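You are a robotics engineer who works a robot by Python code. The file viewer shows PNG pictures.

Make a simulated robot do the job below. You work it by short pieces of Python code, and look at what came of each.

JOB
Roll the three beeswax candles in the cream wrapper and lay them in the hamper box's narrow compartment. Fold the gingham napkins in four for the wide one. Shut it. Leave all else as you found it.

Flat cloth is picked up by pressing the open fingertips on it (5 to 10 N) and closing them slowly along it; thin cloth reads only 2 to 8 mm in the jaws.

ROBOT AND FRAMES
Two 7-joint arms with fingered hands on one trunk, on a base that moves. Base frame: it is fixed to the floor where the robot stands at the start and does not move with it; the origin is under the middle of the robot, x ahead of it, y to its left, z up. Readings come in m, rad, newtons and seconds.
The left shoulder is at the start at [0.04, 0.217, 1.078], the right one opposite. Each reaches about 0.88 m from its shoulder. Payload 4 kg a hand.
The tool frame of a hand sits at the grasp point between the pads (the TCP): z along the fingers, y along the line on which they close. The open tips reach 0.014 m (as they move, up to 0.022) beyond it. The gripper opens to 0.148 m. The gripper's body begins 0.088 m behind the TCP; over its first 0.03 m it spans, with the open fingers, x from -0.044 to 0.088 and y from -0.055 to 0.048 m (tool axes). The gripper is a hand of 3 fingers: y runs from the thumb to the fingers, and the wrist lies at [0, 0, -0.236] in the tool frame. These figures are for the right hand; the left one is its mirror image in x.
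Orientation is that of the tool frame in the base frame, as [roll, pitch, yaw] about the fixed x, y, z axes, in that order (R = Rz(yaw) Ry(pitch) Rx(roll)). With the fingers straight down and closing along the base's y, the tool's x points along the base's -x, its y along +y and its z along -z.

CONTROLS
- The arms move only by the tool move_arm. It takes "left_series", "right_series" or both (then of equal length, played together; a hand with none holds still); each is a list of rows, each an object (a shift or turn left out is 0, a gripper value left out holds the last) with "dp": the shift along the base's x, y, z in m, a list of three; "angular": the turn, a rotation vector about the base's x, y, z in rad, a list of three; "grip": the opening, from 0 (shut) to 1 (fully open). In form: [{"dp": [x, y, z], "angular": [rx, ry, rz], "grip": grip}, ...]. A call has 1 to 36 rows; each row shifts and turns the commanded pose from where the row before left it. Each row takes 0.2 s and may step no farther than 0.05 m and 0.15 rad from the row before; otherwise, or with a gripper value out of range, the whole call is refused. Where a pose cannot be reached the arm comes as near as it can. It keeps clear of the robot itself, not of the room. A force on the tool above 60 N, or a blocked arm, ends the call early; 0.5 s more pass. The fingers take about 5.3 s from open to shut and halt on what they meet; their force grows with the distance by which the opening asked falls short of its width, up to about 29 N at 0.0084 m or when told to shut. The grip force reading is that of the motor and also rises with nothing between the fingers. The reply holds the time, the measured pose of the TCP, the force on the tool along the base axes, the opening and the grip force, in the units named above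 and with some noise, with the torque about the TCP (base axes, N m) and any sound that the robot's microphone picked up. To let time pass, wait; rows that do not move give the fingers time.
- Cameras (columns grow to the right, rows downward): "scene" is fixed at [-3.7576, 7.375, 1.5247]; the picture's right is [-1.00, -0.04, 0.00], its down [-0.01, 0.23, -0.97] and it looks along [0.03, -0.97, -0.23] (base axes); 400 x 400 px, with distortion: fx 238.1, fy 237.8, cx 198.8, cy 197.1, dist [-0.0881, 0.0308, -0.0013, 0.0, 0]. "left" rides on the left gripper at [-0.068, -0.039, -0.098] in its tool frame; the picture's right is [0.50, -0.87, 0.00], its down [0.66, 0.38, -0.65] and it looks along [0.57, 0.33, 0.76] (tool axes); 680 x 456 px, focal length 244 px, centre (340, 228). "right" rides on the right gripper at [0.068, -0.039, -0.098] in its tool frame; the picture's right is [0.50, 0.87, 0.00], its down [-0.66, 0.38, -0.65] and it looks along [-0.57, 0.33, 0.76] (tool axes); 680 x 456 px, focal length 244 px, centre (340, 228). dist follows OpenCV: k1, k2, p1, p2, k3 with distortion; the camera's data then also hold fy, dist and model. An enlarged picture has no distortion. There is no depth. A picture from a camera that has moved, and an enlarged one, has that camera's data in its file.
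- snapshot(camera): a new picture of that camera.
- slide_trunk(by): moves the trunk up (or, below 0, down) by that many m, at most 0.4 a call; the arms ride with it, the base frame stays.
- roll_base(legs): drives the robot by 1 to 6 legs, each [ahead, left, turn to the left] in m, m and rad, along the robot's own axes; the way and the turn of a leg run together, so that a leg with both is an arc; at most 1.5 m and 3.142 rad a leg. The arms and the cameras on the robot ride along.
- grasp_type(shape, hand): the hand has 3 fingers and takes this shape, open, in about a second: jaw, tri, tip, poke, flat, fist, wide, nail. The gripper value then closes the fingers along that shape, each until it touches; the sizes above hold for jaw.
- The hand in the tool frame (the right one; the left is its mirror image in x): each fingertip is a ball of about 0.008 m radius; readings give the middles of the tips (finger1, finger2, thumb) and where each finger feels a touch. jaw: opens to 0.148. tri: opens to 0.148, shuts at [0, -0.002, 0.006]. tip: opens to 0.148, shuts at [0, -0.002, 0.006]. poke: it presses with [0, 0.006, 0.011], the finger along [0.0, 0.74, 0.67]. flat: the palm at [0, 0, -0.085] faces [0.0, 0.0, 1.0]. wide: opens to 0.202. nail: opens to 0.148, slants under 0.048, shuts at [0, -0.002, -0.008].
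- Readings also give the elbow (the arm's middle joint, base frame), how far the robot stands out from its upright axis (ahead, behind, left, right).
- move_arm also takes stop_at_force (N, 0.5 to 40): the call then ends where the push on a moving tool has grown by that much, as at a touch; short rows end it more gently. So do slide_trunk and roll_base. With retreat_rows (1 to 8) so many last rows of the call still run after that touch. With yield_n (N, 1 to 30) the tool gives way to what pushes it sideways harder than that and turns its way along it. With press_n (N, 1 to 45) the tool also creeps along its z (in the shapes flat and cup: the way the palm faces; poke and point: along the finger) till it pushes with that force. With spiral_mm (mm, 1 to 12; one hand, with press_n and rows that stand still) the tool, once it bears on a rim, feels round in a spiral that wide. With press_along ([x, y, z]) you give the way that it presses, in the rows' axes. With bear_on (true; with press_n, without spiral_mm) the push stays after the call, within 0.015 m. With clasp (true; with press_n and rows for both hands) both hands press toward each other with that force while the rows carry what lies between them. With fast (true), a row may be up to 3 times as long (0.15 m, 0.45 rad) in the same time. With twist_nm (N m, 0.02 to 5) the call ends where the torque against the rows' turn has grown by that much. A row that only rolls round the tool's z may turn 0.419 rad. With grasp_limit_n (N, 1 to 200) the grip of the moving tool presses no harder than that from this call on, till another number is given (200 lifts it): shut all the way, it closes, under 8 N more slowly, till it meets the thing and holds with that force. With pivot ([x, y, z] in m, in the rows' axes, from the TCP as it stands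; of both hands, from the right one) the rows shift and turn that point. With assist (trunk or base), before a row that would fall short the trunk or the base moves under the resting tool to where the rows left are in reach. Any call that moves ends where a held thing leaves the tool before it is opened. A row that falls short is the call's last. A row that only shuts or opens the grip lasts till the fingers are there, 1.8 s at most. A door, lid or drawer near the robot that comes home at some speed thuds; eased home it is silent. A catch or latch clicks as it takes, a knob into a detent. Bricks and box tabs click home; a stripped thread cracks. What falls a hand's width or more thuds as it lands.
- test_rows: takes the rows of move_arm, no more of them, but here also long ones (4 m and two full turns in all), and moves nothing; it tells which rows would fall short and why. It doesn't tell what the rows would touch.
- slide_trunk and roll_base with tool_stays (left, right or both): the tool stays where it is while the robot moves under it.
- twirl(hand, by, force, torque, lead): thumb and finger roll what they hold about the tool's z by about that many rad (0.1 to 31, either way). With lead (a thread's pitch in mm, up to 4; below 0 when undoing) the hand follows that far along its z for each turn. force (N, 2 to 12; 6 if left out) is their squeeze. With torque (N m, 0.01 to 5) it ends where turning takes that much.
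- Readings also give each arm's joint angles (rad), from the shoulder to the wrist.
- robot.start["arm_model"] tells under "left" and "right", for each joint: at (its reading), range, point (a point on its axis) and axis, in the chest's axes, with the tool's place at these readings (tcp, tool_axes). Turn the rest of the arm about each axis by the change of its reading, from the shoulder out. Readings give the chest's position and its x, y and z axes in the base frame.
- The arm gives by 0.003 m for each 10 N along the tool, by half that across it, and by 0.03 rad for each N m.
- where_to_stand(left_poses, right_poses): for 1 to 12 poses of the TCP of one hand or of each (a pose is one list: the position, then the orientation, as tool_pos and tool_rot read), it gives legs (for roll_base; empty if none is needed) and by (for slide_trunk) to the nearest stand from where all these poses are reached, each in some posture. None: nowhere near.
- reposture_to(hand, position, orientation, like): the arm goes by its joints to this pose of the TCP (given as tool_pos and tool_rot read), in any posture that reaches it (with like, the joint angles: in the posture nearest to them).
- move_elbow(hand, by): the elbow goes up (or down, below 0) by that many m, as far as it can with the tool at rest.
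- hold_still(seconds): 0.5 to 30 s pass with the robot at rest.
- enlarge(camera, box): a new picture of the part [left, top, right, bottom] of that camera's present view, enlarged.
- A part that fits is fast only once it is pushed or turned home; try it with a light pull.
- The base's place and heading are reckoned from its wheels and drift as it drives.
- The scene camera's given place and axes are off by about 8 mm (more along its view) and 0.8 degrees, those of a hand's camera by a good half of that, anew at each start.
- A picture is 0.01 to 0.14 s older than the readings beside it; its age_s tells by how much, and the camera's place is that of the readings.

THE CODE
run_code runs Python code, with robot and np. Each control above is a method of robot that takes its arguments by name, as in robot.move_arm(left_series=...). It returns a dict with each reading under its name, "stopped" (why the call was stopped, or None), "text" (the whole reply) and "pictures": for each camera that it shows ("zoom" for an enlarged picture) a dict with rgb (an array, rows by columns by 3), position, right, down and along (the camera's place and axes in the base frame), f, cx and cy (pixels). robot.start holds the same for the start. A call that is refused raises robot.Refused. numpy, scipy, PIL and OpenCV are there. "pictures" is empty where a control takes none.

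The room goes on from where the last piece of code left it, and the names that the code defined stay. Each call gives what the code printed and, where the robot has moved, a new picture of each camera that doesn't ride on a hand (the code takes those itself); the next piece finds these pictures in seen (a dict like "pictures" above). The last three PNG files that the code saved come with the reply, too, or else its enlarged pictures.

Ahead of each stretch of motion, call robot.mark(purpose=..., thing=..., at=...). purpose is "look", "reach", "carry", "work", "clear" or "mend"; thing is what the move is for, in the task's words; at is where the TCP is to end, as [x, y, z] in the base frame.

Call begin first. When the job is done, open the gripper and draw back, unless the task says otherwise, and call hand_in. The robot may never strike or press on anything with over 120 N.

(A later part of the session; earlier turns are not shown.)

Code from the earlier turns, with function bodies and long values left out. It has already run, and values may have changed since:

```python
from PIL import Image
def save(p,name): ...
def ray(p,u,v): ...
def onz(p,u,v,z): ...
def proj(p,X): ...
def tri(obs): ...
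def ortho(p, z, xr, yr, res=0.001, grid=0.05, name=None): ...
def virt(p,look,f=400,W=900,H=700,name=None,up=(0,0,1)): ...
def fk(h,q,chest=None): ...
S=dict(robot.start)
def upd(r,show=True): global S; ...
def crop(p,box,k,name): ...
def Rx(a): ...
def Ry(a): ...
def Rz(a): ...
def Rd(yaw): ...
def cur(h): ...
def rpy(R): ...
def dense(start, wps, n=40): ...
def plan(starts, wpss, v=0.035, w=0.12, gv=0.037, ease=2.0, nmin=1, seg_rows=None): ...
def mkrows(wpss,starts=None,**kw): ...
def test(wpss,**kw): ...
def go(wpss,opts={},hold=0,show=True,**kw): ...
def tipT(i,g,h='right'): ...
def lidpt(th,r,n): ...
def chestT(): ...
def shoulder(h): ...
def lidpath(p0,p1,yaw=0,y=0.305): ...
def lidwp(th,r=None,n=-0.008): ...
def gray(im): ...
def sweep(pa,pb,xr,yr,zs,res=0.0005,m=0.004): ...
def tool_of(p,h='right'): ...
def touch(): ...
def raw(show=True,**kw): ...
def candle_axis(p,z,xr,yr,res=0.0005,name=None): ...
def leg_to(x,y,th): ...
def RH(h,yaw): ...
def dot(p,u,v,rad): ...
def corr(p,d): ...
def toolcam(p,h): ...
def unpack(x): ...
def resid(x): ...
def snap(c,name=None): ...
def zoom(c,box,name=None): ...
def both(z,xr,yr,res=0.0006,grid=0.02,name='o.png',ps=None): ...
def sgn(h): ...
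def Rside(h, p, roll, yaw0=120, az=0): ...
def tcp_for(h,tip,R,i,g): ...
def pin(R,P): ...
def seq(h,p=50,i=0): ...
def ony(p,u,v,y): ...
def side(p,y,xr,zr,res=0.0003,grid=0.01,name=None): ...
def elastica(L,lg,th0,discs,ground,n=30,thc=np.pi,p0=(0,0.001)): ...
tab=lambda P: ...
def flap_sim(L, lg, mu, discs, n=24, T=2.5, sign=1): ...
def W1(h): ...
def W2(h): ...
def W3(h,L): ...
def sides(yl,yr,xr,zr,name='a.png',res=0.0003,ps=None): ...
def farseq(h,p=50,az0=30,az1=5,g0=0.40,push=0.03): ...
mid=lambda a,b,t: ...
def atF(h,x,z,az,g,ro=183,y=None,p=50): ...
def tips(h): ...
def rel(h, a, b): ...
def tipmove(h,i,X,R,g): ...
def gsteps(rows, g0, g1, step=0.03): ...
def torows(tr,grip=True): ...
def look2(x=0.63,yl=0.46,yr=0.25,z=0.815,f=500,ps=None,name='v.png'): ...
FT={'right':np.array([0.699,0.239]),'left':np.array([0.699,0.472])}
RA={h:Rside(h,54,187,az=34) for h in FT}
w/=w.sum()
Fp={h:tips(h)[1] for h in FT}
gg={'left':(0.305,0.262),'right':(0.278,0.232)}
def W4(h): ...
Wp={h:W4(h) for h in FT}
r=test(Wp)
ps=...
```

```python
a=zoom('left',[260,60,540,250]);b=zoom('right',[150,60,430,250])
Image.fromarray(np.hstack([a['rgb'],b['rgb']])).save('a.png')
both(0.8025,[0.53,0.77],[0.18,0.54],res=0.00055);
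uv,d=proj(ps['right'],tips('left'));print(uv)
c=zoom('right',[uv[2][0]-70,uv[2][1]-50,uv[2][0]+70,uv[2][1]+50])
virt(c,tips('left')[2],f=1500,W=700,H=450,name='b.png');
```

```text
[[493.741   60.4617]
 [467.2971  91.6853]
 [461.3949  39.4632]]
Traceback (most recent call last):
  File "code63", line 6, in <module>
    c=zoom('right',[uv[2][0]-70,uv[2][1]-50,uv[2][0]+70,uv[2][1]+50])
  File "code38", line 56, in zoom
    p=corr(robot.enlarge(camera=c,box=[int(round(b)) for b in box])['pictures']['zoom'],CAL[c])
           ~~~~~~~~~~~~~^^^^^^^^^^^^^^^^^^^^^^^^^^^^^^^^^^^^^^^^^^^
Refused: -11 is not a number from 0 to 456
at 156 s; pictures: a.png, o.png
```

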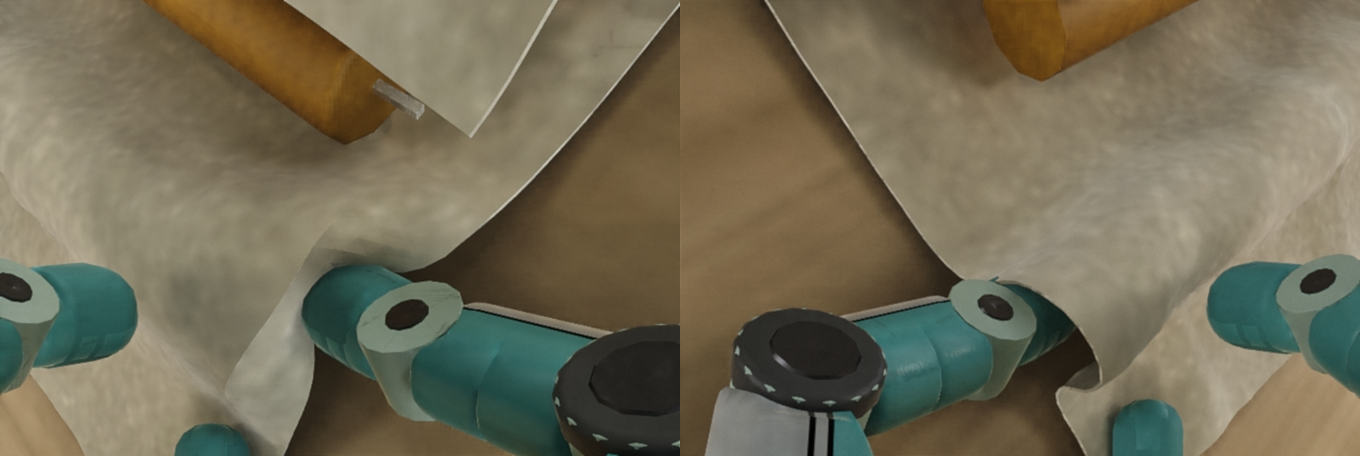

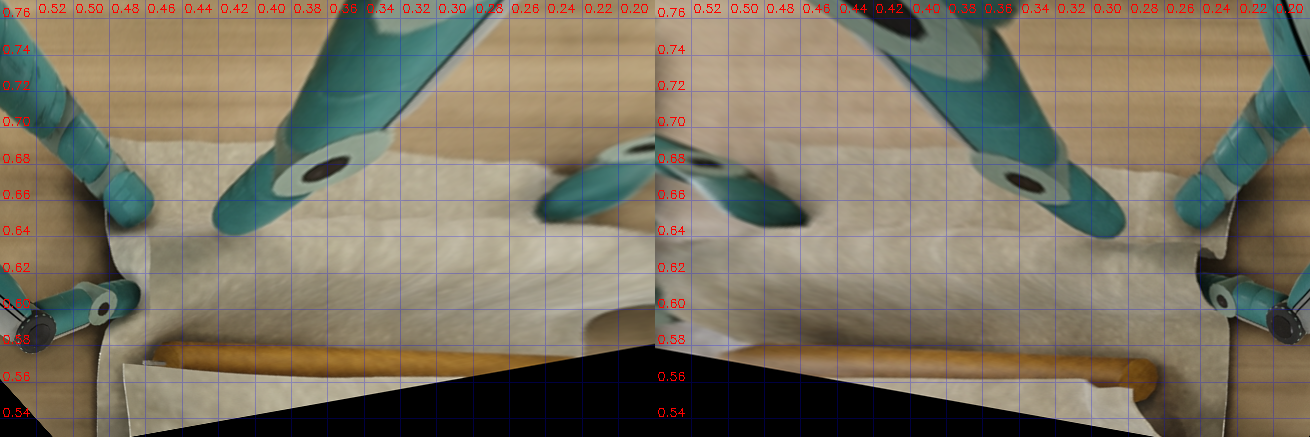

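```python
robot.mark(purpose='mend',thing='cream wrapper',at=[0.67,0.48,0.83])
h='left'
go({h:[tipmove(h,1,[0.655,0.474,0.818],Rside(h,54,186,az=24),0.32),tipmove(h,1,[0.68,0.473,0.824],RA[h],0.38),tipmove(h,1,[0.697,0.472,0.815],RA[h],0.38)]},v=0.012,w=0.1)
print(tips('left'),tips('right'))
ps=both(0.8025,[0.53,0.77],[0.18,0.54],res=0.00055);look2(ps=ps);
```

```text
rows 9
t=158.0 stopped: None
  left [0.6699 0.4816 0.8364] [2.646 0.838 0.347] F [-3.2 -2.3  0.8] w 0.0545 g 0.0
  right [0.6322 0.24   0.8234] [ 2.6   -0.817  2.428] F [-0.8 -0.9  2.8] w 0.0348 g 0.1
   err left [0.0012 0.     0.0003] 0.24 q [ 1.4   0.41 -1.53  0.74 -1.47  2.1   1.74]
    ["left joints allow a turn about the tool's z of: [4.712, -1.222]"]
[[0.6596 0.4577 0.8615]
 [0.6981 0.4726 0.8155]
 [0.6444 0.5034 0.8212]] [[0.6298 0.2603 0.8403]
 [0.6534 0.2403 0.8088]
 [0.6105 0.2358 0.811 ]]
at 158 s; pictures: scene, o.png, v.png
```

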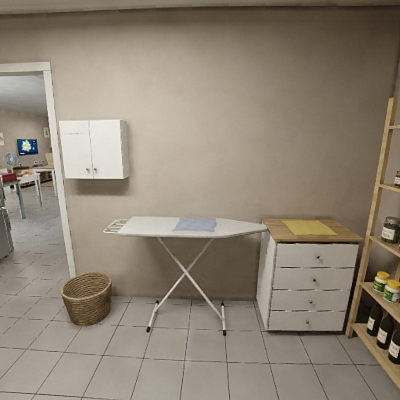

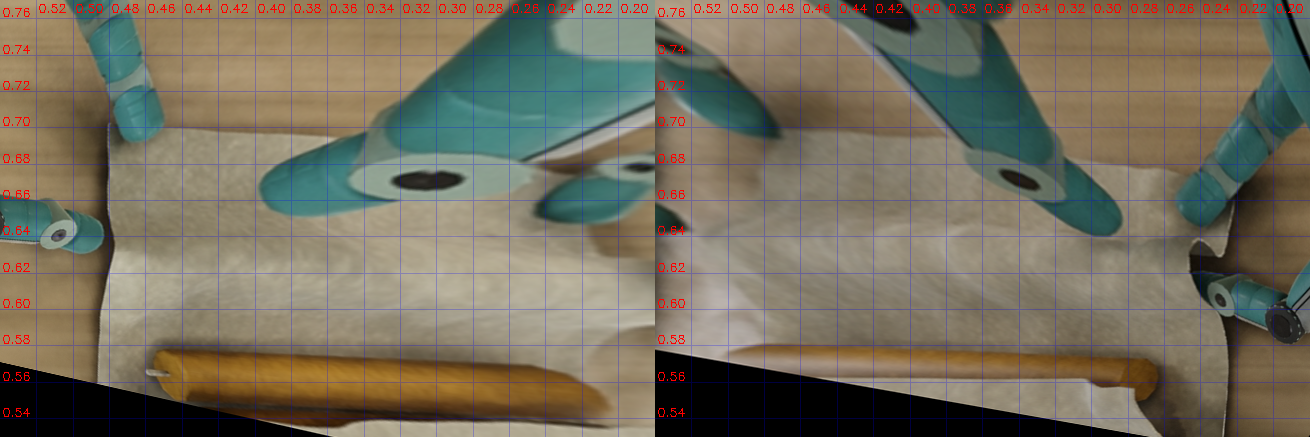

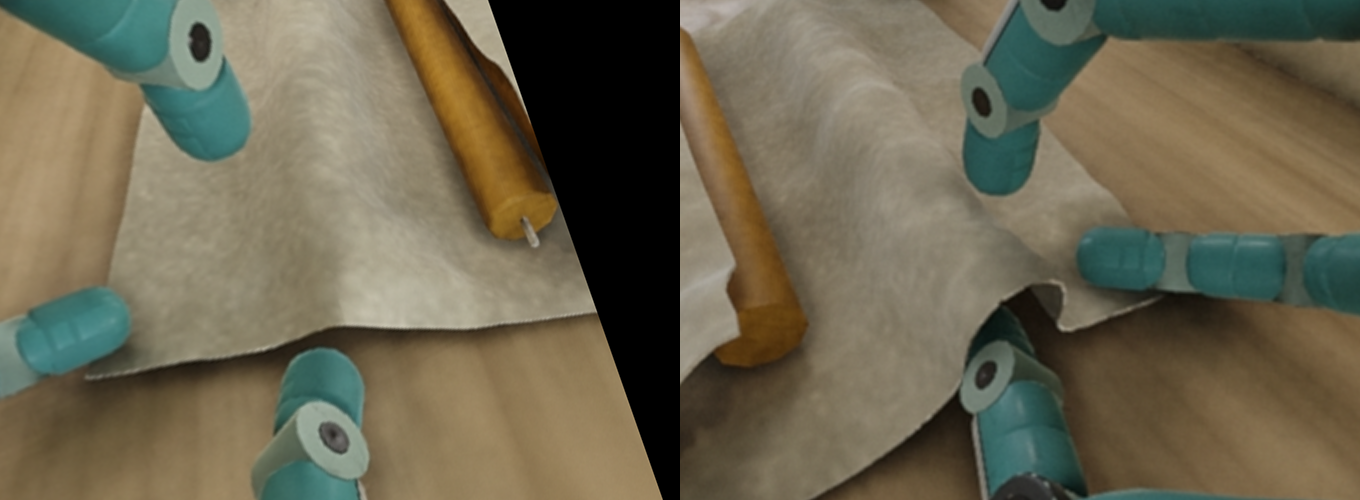

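```python
RA2=Rside(h,54,187,az=36)
go({h:[tipmove(h,1,[0.691,0.4685,0.8125],RA2,0.275)]},v=0.01,gv=0.035,ease=0,hold=1,show=False)
raw(left_series=[{}]*4,press_n=4,press_along=[0,0,-1],show=False);touch()
w=np.array([1,2,3,3,3,3,3,2,1.]);w/=w.sum()
raw(left_series=[{'dp':[-0.036*k,0.003*k,0]} for k in w],press_n=4,press_along=[0,0,-1]);touch()
print(tips('left'),tips('right'))
ps=sides(0.485,0.226,[0.55,0.73],[0.785,0.87]);look2(ps=ps);
```

```text
['right_touch: [-, [-0.0285, 0.0117, 0.0107], -]']
t=162.5 stopped: None
  left [0.6337 0.4803 0.8249] [2.641 0.836 0.319] F [-1.4 -2.5  4.6] w 0.0405 g 0.2
  right [0.6322 0.2398 0.8239] [ 2.599 -0.815  2.428] F [-0.7 -1.2  3.5] w 0.0344 g 0.0
['left_touch: [-, [0.0318, 0.0142, 0.0101], -]', 'right_touch: [-, [-0.0301, 0.0124, 0.0108], -]']
[[0.625  0.4617 0.8444]
 [0.6561 0.4712 0.8092]
 [0.6138 0.4969 0.8127]] [[0.6298 0.2601 0.8408]
 [0.6534 0.2401 0.8093]
 [0.6105 0.2356 0.8115]]
at 163 s; pictures: scene, a.png, v.png
```

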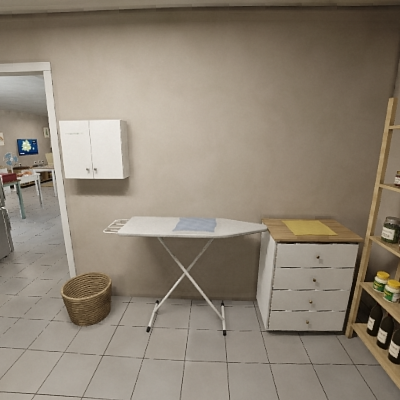

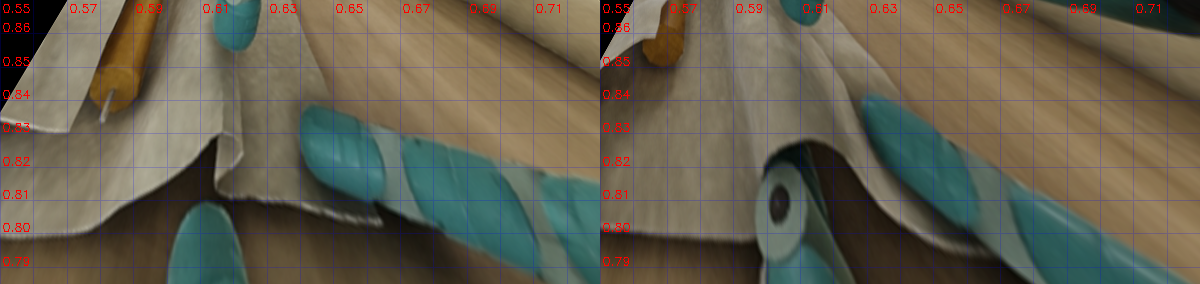

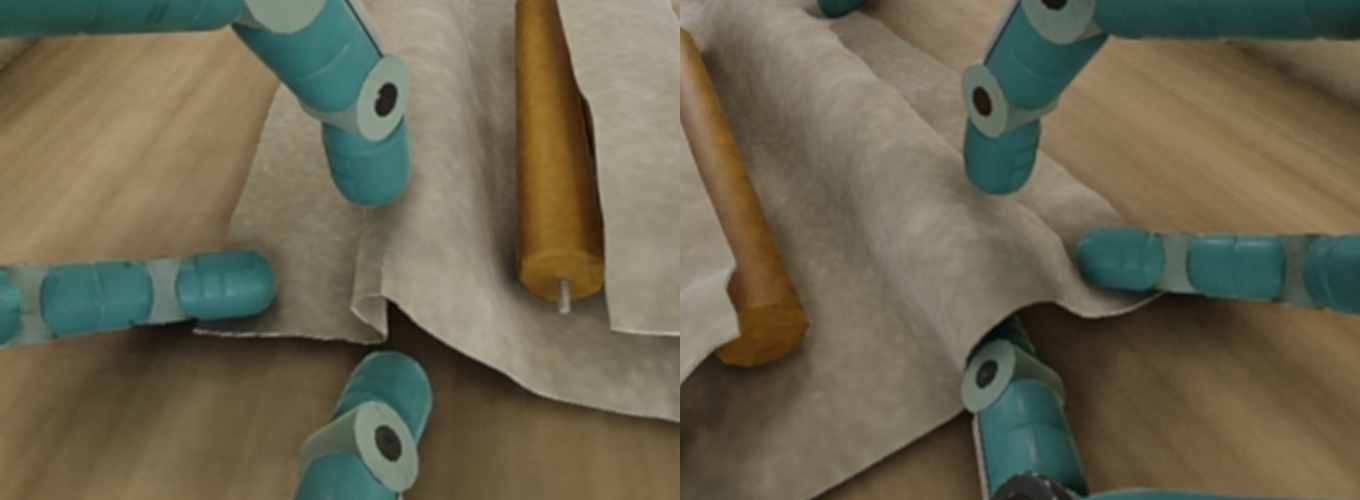

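```python
F_=tips('left')[1]
go({h:[tipmove(h,1,[0.663,0.471,F_[2]-0.0003],Rside(h,54,185,az=31),0.35)]},v=0.003,gv=0.025,ease=0,hold=1,opts=dict(press_n=4,press_along=[0,0,-1]));touch()
print(tips('left'),tips('right'))
ps=sides(0.485,0.226,[0.55,0.73],[0.785,0.87]);look2(ps=ps);
```

```text
rows 5
t=163.8 stopped: None
  left [0.6338 0.4793 0.8282] [2.611 0.829 0.349] F [-4.3 -2.6  5.6] w 0.0519 g 0.1
  right [0.6321 0.2398 0.8239] [ 2.599 -0.815  2.428] F [-0.5 -1.2  3. ] w 0.0346 g 0.1
   err left [-0.002  -0.0004  0.0001] 0.56 q [ 1.31  0.57 -1.42  1.08 -1.42  1.88  2.  ]
    ["left joints allow a turn about the tool's z of: [4.887, -1.047]"]
['left_touch: [-, [0.0371, 0.0153, 0.0102], -]', 'right_touch: [-, [-0.0296, 0.0121, 0.0109], -]']
[[0.623  0.4568 0.8525]
 [0.6608 0.4723 0.8097]
 [0.6087 0.4985 0.8138]] [[0.6297 0.2601 0.8408]
 [0.6533 0.2401 0.8093]
 [0.6104 0.2356 0.8115]]
at 164 s; pictures: scene, a.png, v.png
```

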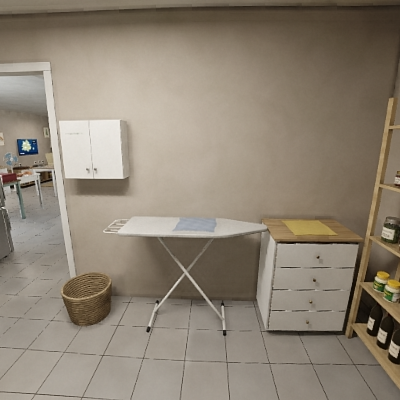

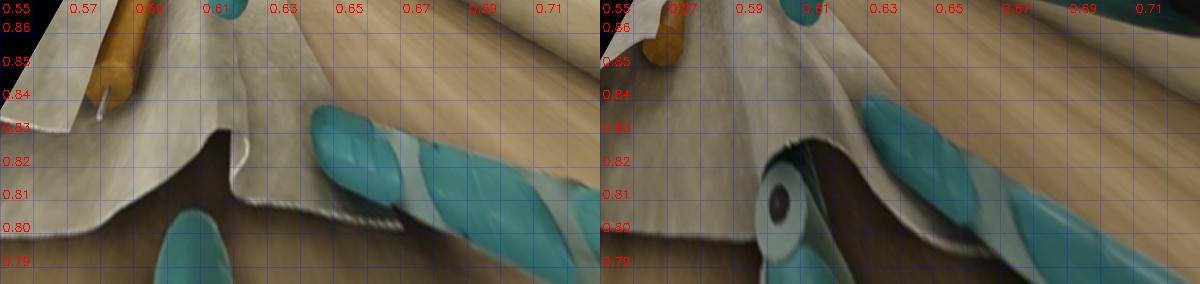

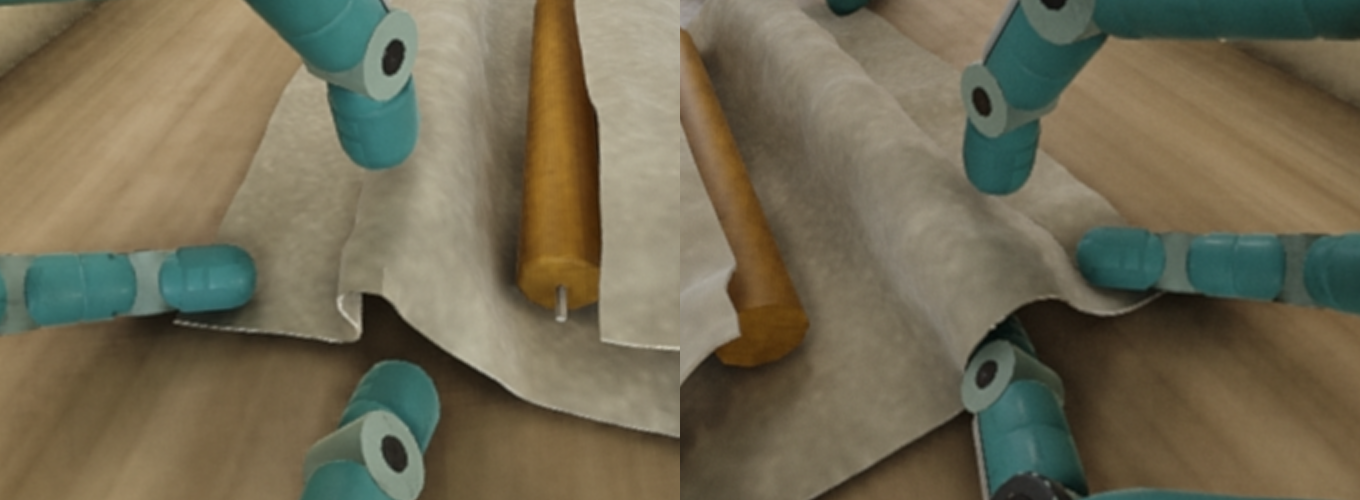

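```python
robot.mark(purpose='work',thing='cream wrapper',at=[0.635,0.245,0.825])
Fl=tips('left')[1];Fr=tips('right')[1]
def tipmove2(h,i,X,R):
    # keep the present opening; use the measured tip
    return (np.array(X)-R@np.array(S[h+'_fingertips'][i]),R)
Wp={'left':[tipmove2('left',1,Fl+[0.002,0,0],Rside('left',54,182,az=24)),tipmove2('left',1,Fl+[0.006,0,0],Rside('left',54,182,az=8)),tipmove2('left',1,Fl+[0.008,0,0],Rside('left',54,182,az=-6))],
    'right':[tipmove2('right',1,Fr,Rside('right',54,184,az=6)),tipmove2('right',1,Fr,Rside('right',54,184,az=0)),tipmove2('right',1,Fr,Rside('right',54,184,az=-6))]}
go(Wp,v=0.005,w=0.07,ease=1,opts=dict(press_n=4,press_along=[0,0,-1]));touch()
print(tips('left'),tips('right'))
a=zoom('left',[230,60,540,270]);b=zoom('right',[150,60,460,270])
Image.fromarray(np.hstack([a['rgb'],b['rgb']])).save('a.png');look2();
```

```text
rows 11
t=166.6 stopped: None
  left [0.6422 0.4621 0.827 ] [2.567 0.796 0.942] F [-5.4 -3.5  2.8] w 0.0519 g 0.0
  right [0.6329 0.2459 0.8238] [ 2.597 -0.82   2.159] F [ 0.7 -0.6  3.9] w 0.0346 g 0.0
   err left [0.0002 0.     0.    ] 0.15 q [ 1.1   0.83 -1.21  1.69 -1.48  1.06  3.04]
   err right [ 0.0001  0.0004 -0.0001] 0.35 q [ 1.33  0.91 -1.58  1.71 -1.15  0.86  2.94]
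    ["left joints allow a turn about the tool's z of: [5.934, 0.0]", "right joints allow a turn about the tool's z of: [0.873, -5.934]"]
['right_touch: [-, [-0.0292, 0.0122, 0.0101], -]']
[[0.6455 0.4373 0.8513]
 [0.6706 0.471  0.8086]
 [0.6113 0.4631 0.8113]] [[0.636  0.266  0.8408]
 [0.6534 0.2406 0.8091]
 [0.6109 0.2477 0.8114]]
at 167 s; pictures: scene, a.png, v.png
```

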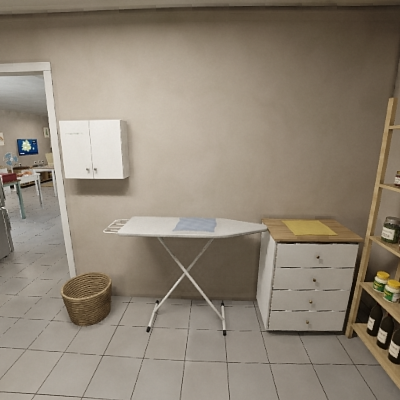

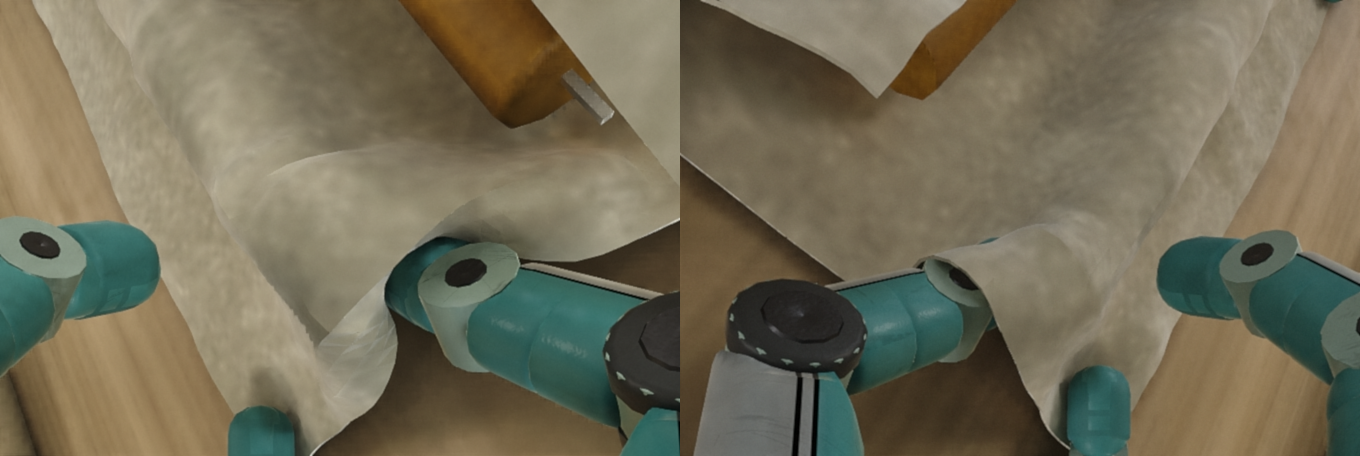

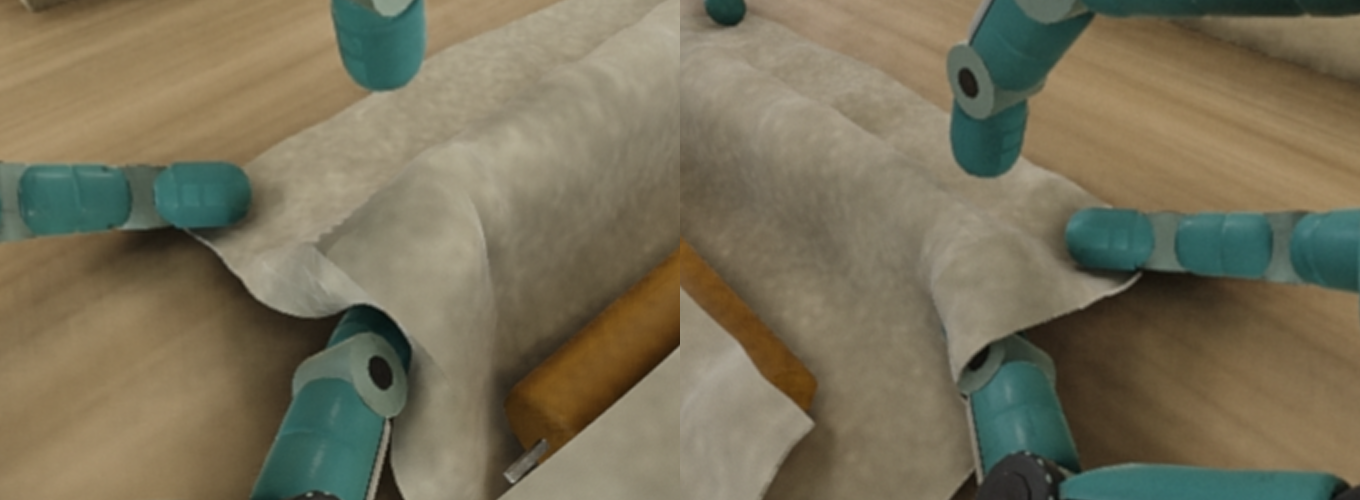

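```python
robot.mark(purpose='mend',thing='cream wrapper',at=[0.64,0.478,0.828])
Fl=tips('left')[1]
go({'left':[tipmove2('left',1,Fl+[0,0.001,0],Rside('left',54,182,az=10)),tipmove2('left',1,Fl+[-0.004,0.003,0],Rside('left',54,183,az=27))]},v=0.005,w=0.09,ease=1,opts=dict(press_n=4,press_along=[0,0,-1]));touch()
print(tips('left'),tips('right'))
ps=sides(0.485,0.226,[0.55,0.73],[0.785,0.87]);look2(ps=ps);
```

```text
rows 8
t=167.0 stopped: None
  left [0.642  0.4622 0.827 ] [2.567 0.796 0.942] F [-5.8 -3.2  2.8] w 0.0517 g 0.0
  right [0.6329 0.2459 0.8238] [ 2.597 -0.82   2.159] F [ 0.5 -0.4  4.1] w 0.0346 g 0.0
   err left [ 0.0039 -0.0195 -0.0004] 32.57 q [ 1.1   0.83 -1.21  1.69 -1.48  1.06  3.04]
    ['left hand out of reach, approached as far as the arm can: row 1 (row 1: joint 7 at its end (1 is at the shoulder); short by 0.001 m and 0.035 rad)', "left joints allow a turn about the tool's z of: [5.934, 0.0]"]
['right_touch: [-, [-0.0288, 0.0119, 0.011], -]']
[[0.6453 0.4374 0.8513]
 [0.6699 0.4713 0.8098]
 [0.6111 0.4632 0.8113]] [[0.636  0.266  0.8408]
 [0.6534 0.2406 0.8091]
 [0.6109 0.2477 0.8114]]
at 167 s; pictures: scene, a.png, v.png
```

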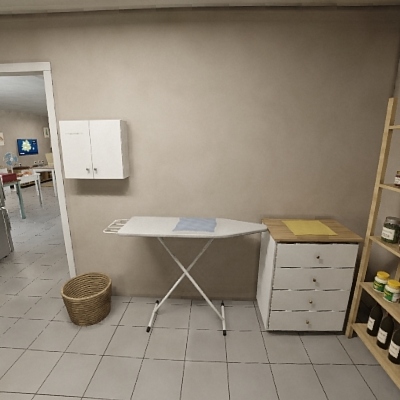

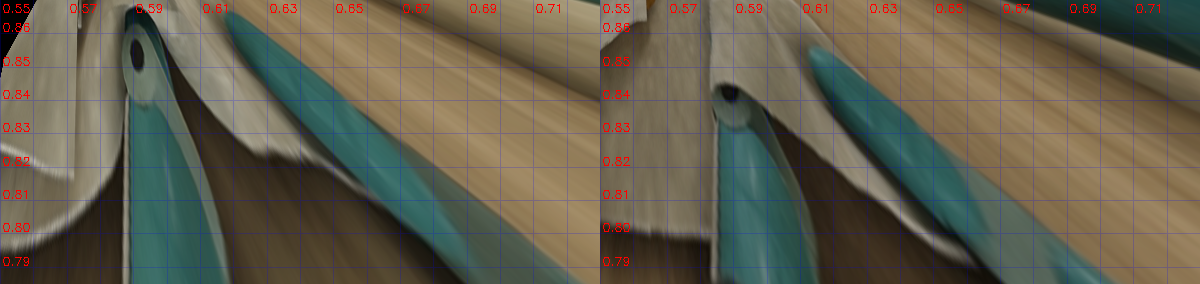

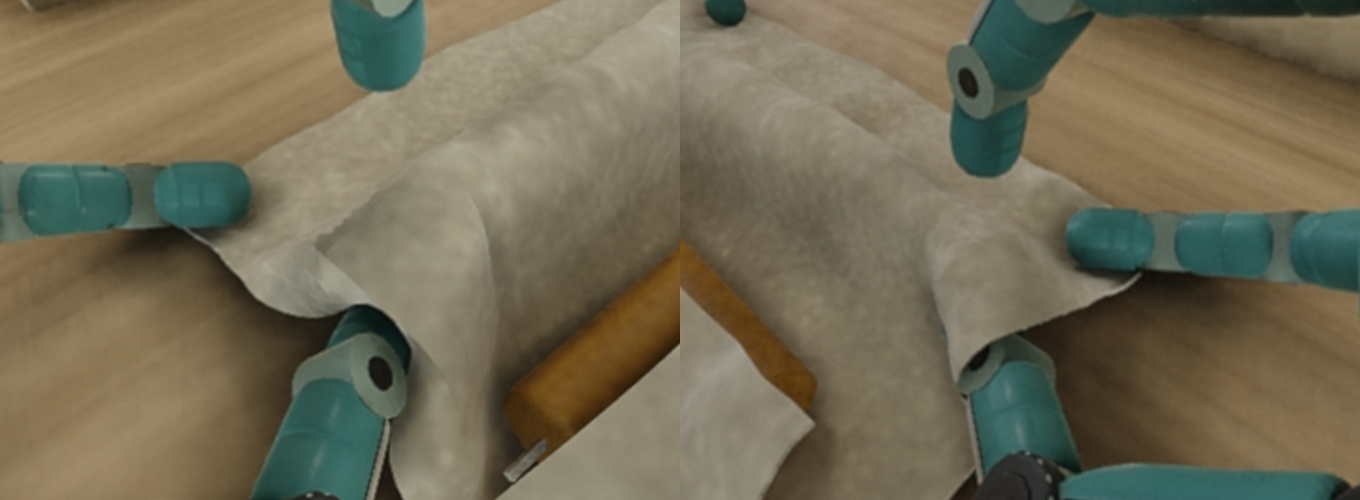

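```python
Fl=tips('left')[1]
go({'left':[tipmove2('left',1,Fl+[0,0.001,-0.0005],Rside('left',54,181.5,az=10)),tipmove2('left',1,Fl+[-0.004,0.003,-0.0005],Rside('left',54,183,az=27))]},v=0.006,w=0.1,ease=0,opts=dict(press_n=4,press_along=[0,0,-1]));touch()
print(tips('left'),tips('right'))
ps=sides(0.485,0.226,[0.55,0.73],[0.785,0.87]);look2(ps=ps);
```

```text
rows 6
t=168.9 stopped: None
  left [0.6387 0.4817 0.8273] [2.569 0.808 0.38 ] F [-2.  -3.6  4.4] w 0.0517 g 0.0
  right [0.6332 0.2457 0.8234] [ 2.597 -0.815  2.159] F [0.  0.6 3.8] w 0.0344 g 0.0
   err left [0.001  0.0002 0.0004] 0.65 q [ 1.29  0.61 -1.39  1.14 -1.39  1.78  2.08]
    ["left joints allow a turn about the tool's z of: [5.061, -0.873]"]
['right_touch: [-, [-0.0287, 0.0122, 0.0112], -]']
[[0.6286 0.459  0.8518]
 [0.6677 0.4733 0.8102]
 [0.6129 0.499  0.8118]] [[0.6363 0.2659 0.8403]
 [0.6523 0.2408 0.8082]
 [0.6112 0.2474 0.811 ]]
at 169 s; pictures: scene, a.png, v.png
```

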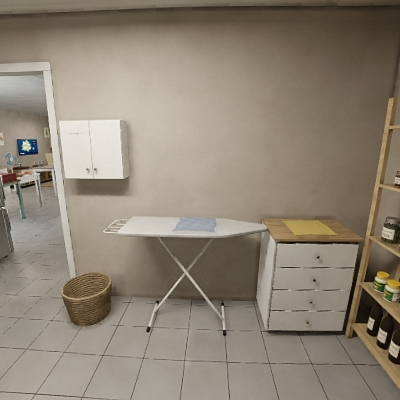

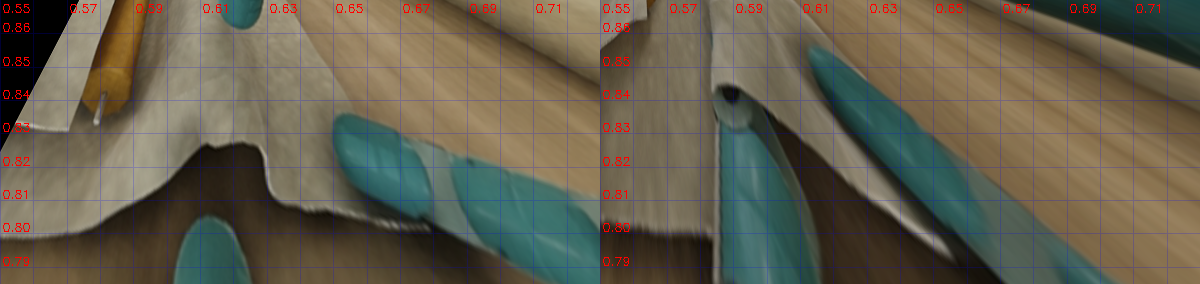

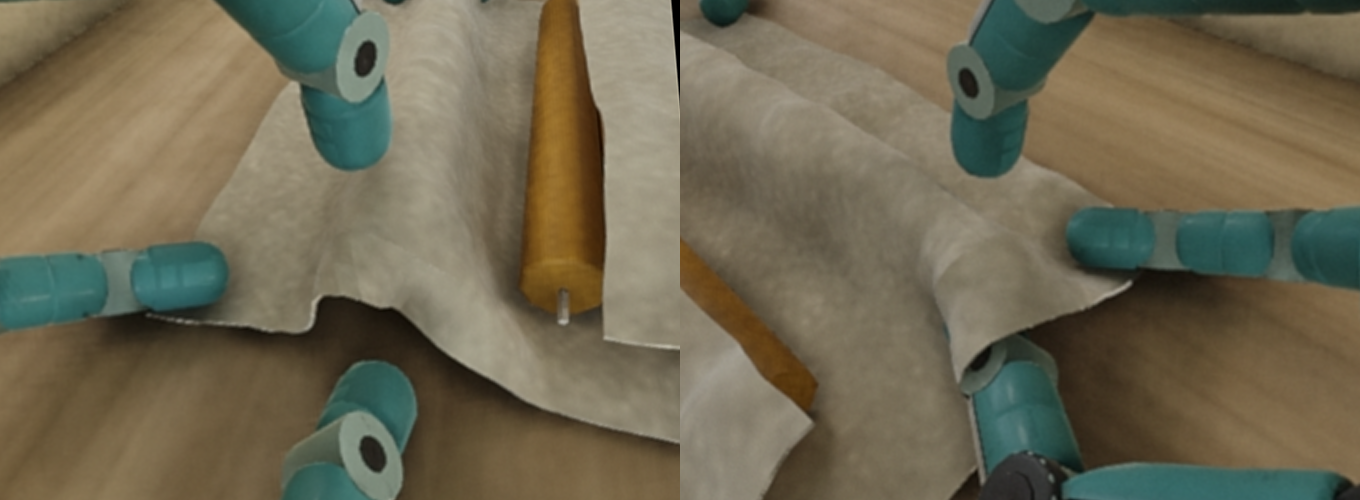

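```python
Fl=tips('left')[1]
pa=zoom('left',[300,80,520,230])
go({'left':[tipmove('left',1,[0.657,0.475,Fl[2]-0.0012],Rside('left',54,182,az=25),0.29)]},v=0.003,gv=0.02,ease=0,hold=2,opts=dict(press_n=4,press_along=[0,0,-1]));touch()
print(tips('left'),tips('right'))
ps=sides(0.485,0.226,[0.55,0.73],[0.785,0.87]);look2(ps=ps);
```

```text
rows 5
t=170.4 stopped: None
  left [0.6317 0.4823 0.8246] [2.581 0.799 0.403] F [-3.8 -2.6  1.6] w 0.0424 g 0.0
  right [0.6328 0.2458 0.8234] [ 2.595 -0.812  2.161] F [0.3 0.2 4.7] w 0.0346 g 0.0
   err left [-0.0008  0.0007 -0.0006] 0.64 q [ 1.27  0.64 -1.37  1.21 -1.39  1.73  2.14]
    ["left joints allow a turn about the tool's z of: [5.061, -0.873]"]
['right_touch: [-, [-0.0287, 0.0122, 0.0109], -]']
[[0.6232 0.4635 0.8447]
 [0.6547 0.4754 0.8092]
 [0.6097 0.4957 0.8097]] [[0.6358 0.266  0.8403]
 [0.6534 0.2404 0.8086]
 [0.6108 0.2475 0.8109]]
at 170 s; pictures: scene, a.png, v.png
```

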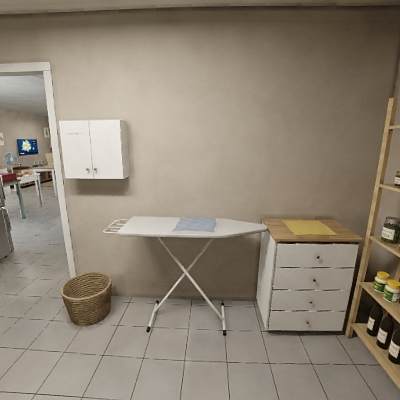

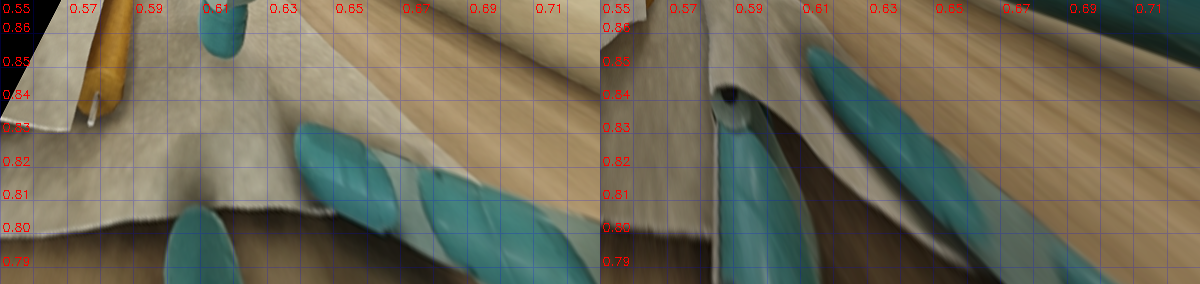

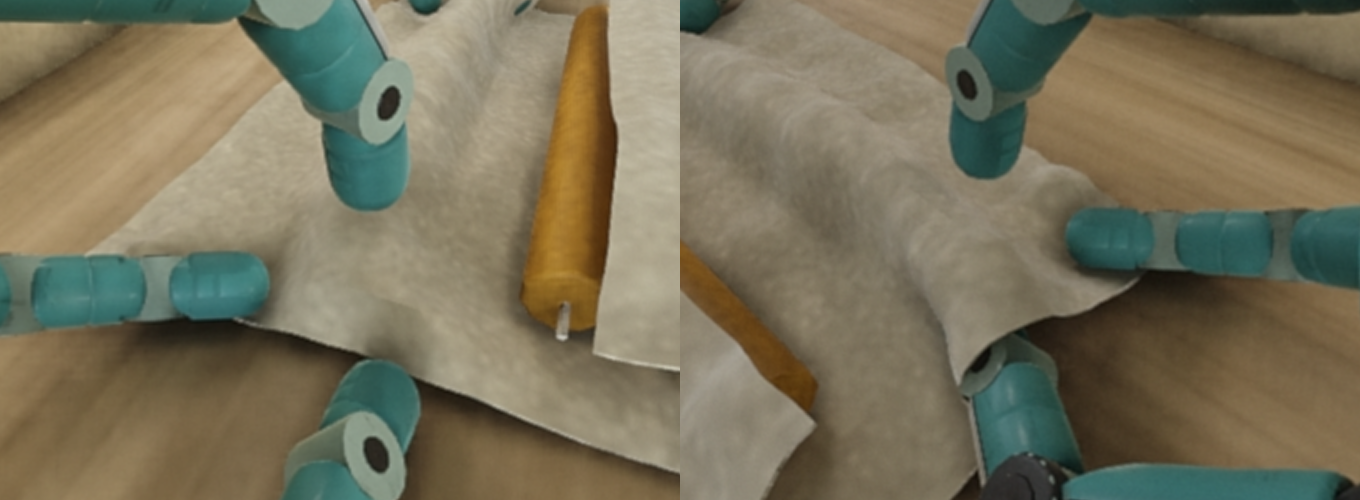

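```python
RA3=Rside('left',56,185,az=30)
go({'left':[tipmove('left',1,[0.667,0.474,0.821],Rside('left',55,184,az=28),0.335),tipmove('left',1,[0.692,0.470,0.815],RA3,0.335)]},v=0.012,gv=0.03,ease=1,hold=1)
print(tips('left'),tips('right'))
ps=both(0.8025,[0.53,0.77],[0.18,0.54],res=0.00055)
```

```text
rows 6
t=172.7 stopped: None
  left [0.6679 0.4788 0.8326] [2.581 0.848 0.356] F [-3.4 -2.1  0.6] w 0.0492 g 0.1
  right [0.6328 0.2457 0.8236] [ 2.595 -0.812  2.161] F [0.3 0.5 5.1] w 0.0346 g 0.1
   err left [ 0.0019  0.0002 -0.0013] 0.29 q [ 1.35  0.47 -1.47  0.83 -1.41  1.99  1.85]
    ["left joints allow a turn about the tool's z of: [4.712, -1.222]"]
[[0.6595 0.457  0.856 ]
 [0.694  0.4705 0.8139]
 [0.6433 0.4952 0.8177]] [[0.6358 0.2659 0.8405]
 [0.6534 0.2403 0.8088]
 [0.6108 0.2474 0.8111]]
at 173 s; pictures: scene, o.png
```

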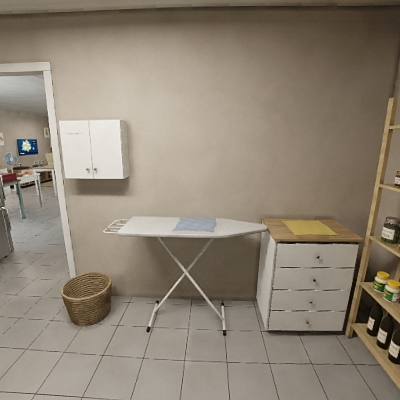

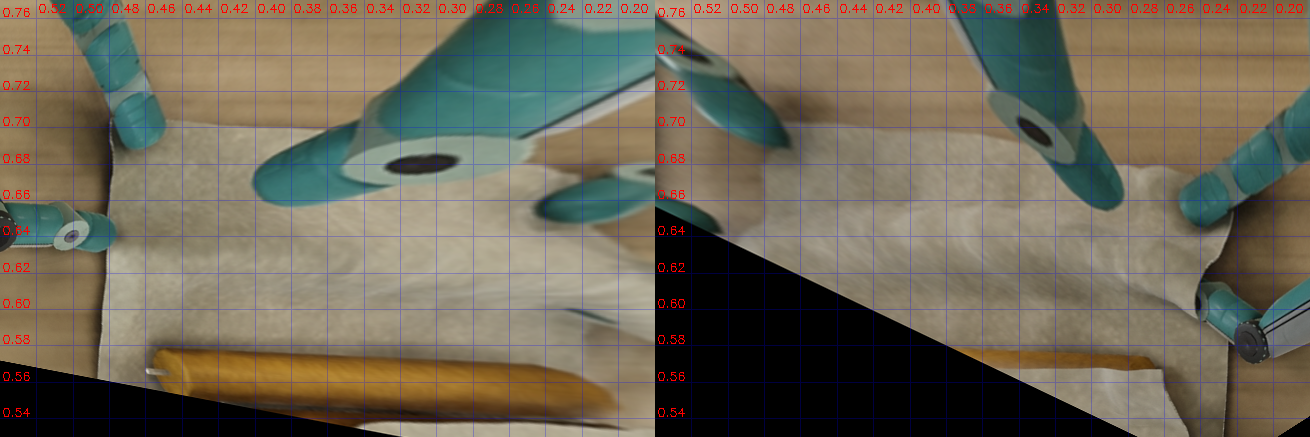

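```python
go({'left':[tipmove2('left',1,[0.694,0.467,0.8115],Rside('left',56,185,az=35))]},v=0.005,ease=0,show=False)
raw(left_series=[{}]*4,press_n=4.5,press_along=[0,0,-1],show=False);touch()
w=np.array([1,2,3,3,3,3,3,2,1.]);w/=w.sum()
raw(left_series=[{'dp':[-0.037*k,0.006*k,0]} for k in w],press_n=4.5,press_along=[0,0,-1]);touch()
print(tips('left'),tips('right'))
ps=sides(0.484,0.226,[0.55,0.73],[0.785,0.87]);look2(ps=ps);
```

```text
['right_touch: [-, [-0.0293, 0.0119, 0.011], -]']
t=177.0 stopped: None
  left [0.632  0.4835 0.8272] [2.573 0.846 0.255] F [-1.6 -3.4  6.3] w 0.0492 g 0.1
  right [0.6327 0.2454 0.8237] [ 2.594 -0.812  2.161] F [-0.1  0.7  5.6] w 0.0346 g 0.1
['right_touch: [-, [-0.0303, 0.0122, 0.0107], -]']
[[0.6215 0.4627 0.8507]
 [0.6564 0.4719 0.8092]
 [0.6082 0.503  0.8128]] [[0.6357 0.2656 0.8406]
 [0.6533 0.2399 0.8087]
 [0.6107 0.2471 0.8112]]
at 177 s; pictures: scene, a.png, v.png
```

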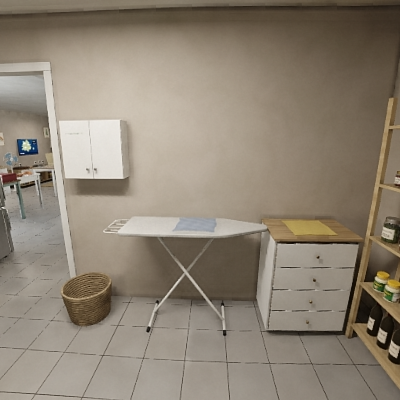

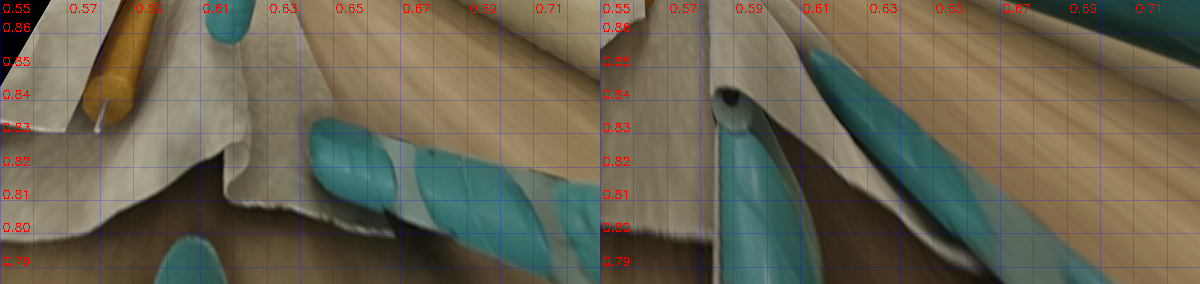

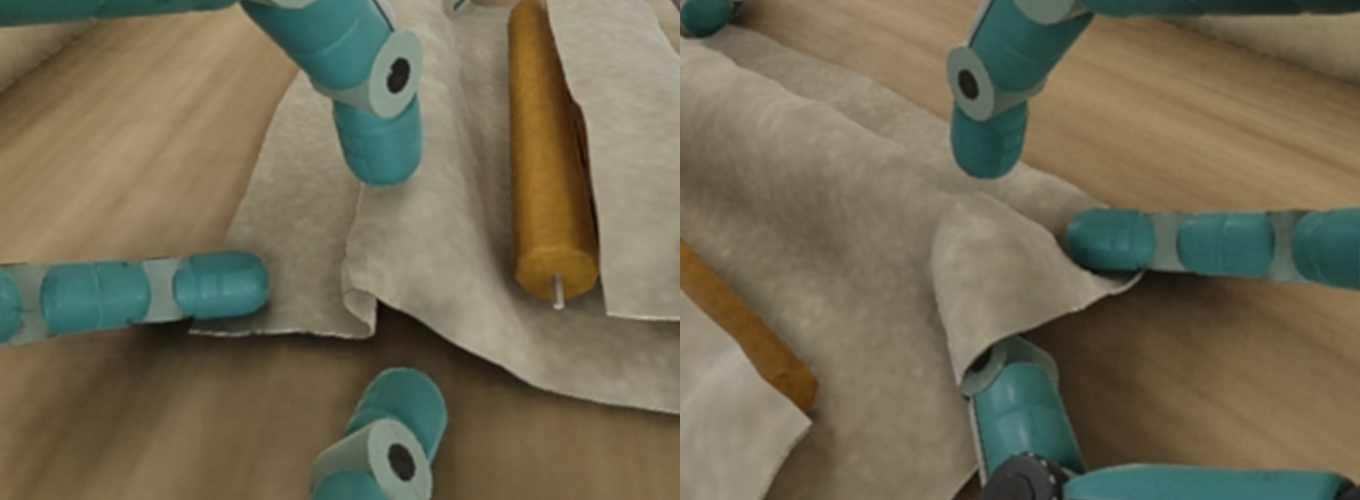

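```python
robot.mark(purpose='work',thing='cream wrapper',at=[0.68,0.26,0.84])
Nr=tips('right')[2];cl=cur('left')
Wp={'right':[tipmove('right',2,Nr+[0.002,0.002,0.001],Rside('right',50,160,az=-3),0.27),tipmove('right',2,[0.635,0.249,0.8135],Rside('right',46,128,az=0),0.30),tipmove('right',2,[0.676,0.248,0.817],Rside('right',46,120,az=0),0.30)],
    'left':[(cl[0]+[0.006,0.002,0.015],Rside('left',54,178,az=33),0.335),tipmove('left',2,[0.665,0.505,0.83],Rside('left',50,150,az=30),0.335),tipmove('left',2,[0.71,0.50,0.83],Rside('left',46,125,az=28),0.335)]}
r=test(Wp)
if 'every row is in reach' in r['text']:
    go(Wp,v=0.01,w=0.12,gv=0.03,ease=0)
    print(tips('left'),tips('right'))
    ps=both(0.8025,[0.53,0.77],[0.18,0.54],res=0.00055);look2(x=0.67,ps=ps);
```

```text
rows 15 every row is in reach
left fingertips at the last pose, as now bent (base frame): [[0.672, 0.479, 0.865], [0.723, 0.456, 0.861], [0.71, 0.5, 0.827]]
right fingertips at the last pose, as now bent (base frame): [[0.656, 0.277, 0.844], [0.7, 0.277, 0.845], [0.677, 0.251, 0.818]]
rows 13
t=180.3 stopped: None
  left [0.7039 0.4825 0.855 ] [ 2.344  0.063 -0.426] F [-2.8 -1.9  0.4] w 0.049 g 0.1
  right [0.6757 0.2651 0.8405] [ 2.34  -0.005 -3.142] F [-0.1 -0.6  0.2] w 0.045 g 0.0
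   err right [-0.0003  0.0004 -0.0024] 0.3 q [ 1.42  0.72 -1.54  1.48 -1.32  1.16  1.78]
   err left [ 0.      0.0001 -0.0027] 0.22 q [ 1.46  0.4  -1.51  0.74 -1.53  2.    0.85]
    ["left joints allow a turn about the tool's z of: [3.84, -2.094]", "right joints allow a turn about the tool's z of: [1.222, -4.712]"]
[[0.6724 0.4791 0.8646]
 [0.7245 0.4557 0.8601]
 [0.709  0.501  0.827 ]] [[0.6497 0.2803 0.8472]
 [0.7016 0.2795 0.8473]
 [0.6761 0.2483 0.8144]]
at 180 s; pictures: scene, o.png, v.png
```

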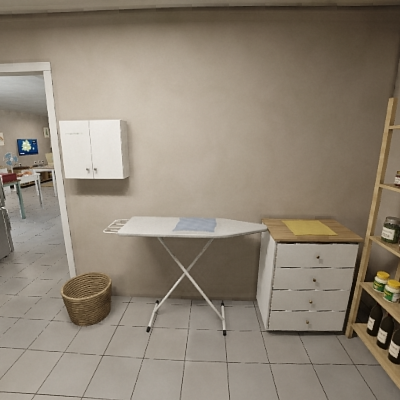

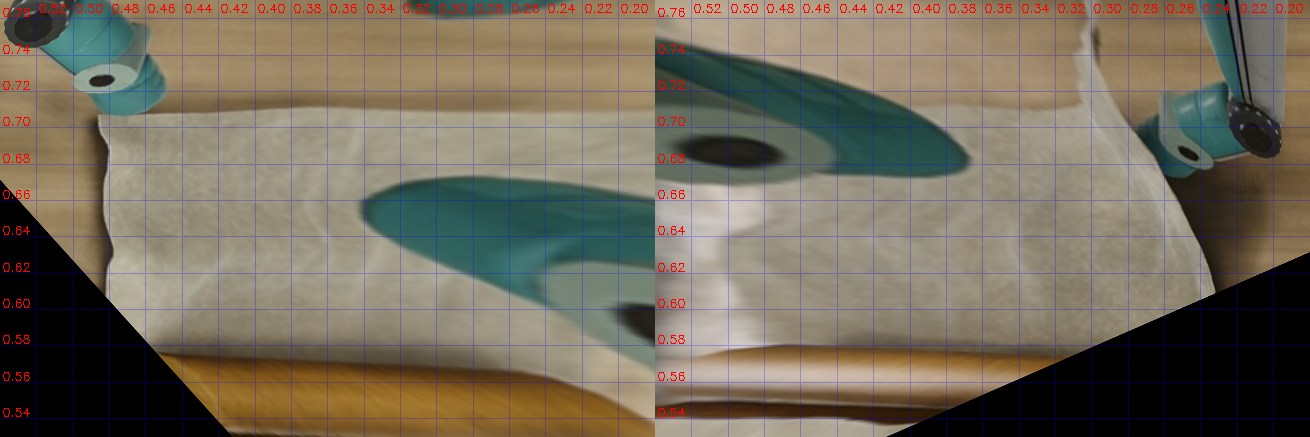

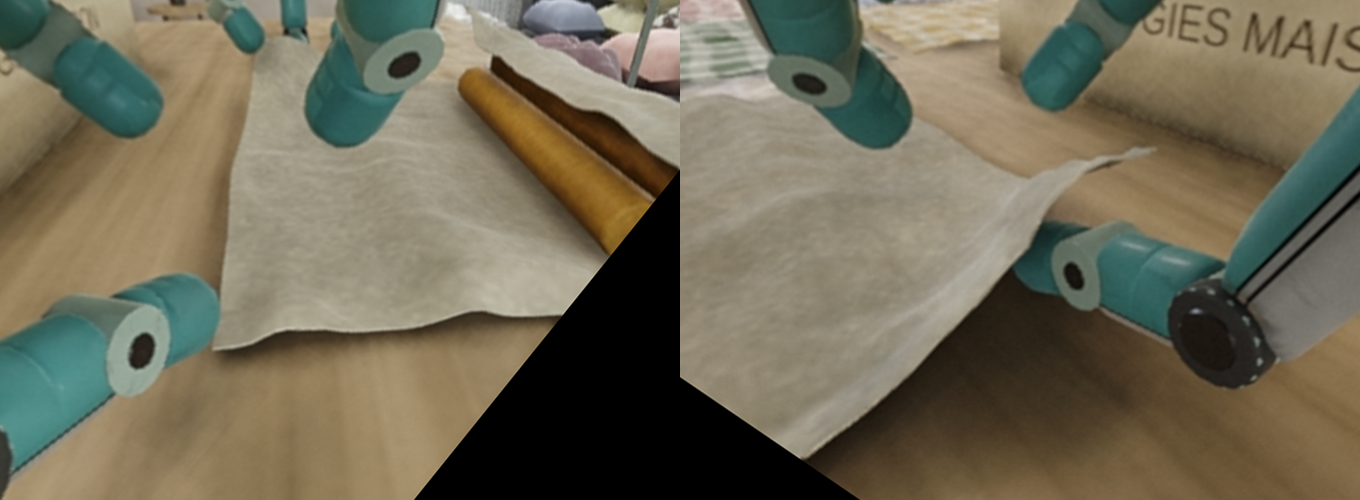

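```python
R_=Rside('right',46,120)
go({'right':[tipmove('right',2,[0.679,0.252,0.820],R_,0.2),tipmove('right',2,[0.680,0.253,0.826],R_,0.0)]},v=0.006,gv=0.036,ease=0,hold=2,opts=dict(grasp_limit_n=15))
print(tips('right'))
look2(x=0.68,z=0.825,f=600);
```

```text
rows 11
t=184.2 stopped: None
  left [0.7039 0.4822 0.8549] [ 2.344  0.065 -0.424] F [-2.5 -1.8  0.7] w 0.049 g 0.0
  right [0.6819 0.2535 0.8355] [ 2.34  -0.005  3.14 ] F [ 0.  -0.6 -0.9] w 0.0 g 15.4
   err right [ 0.0019 -0.0007 -0.0004] 0.31 q [ 1.41  0.73 -1.54  1.44 -1.31  1.18  1.72]
    ["right joints allow a turn about the tool's z of: [1.92, -4.712]"]
[[0.6752 0.2627 0.8341]
 [0.6875 0.2631 0.8342]
 [0.6817 0.2544 0.8249]]
at 184 s; pictures: scene, v.png
```

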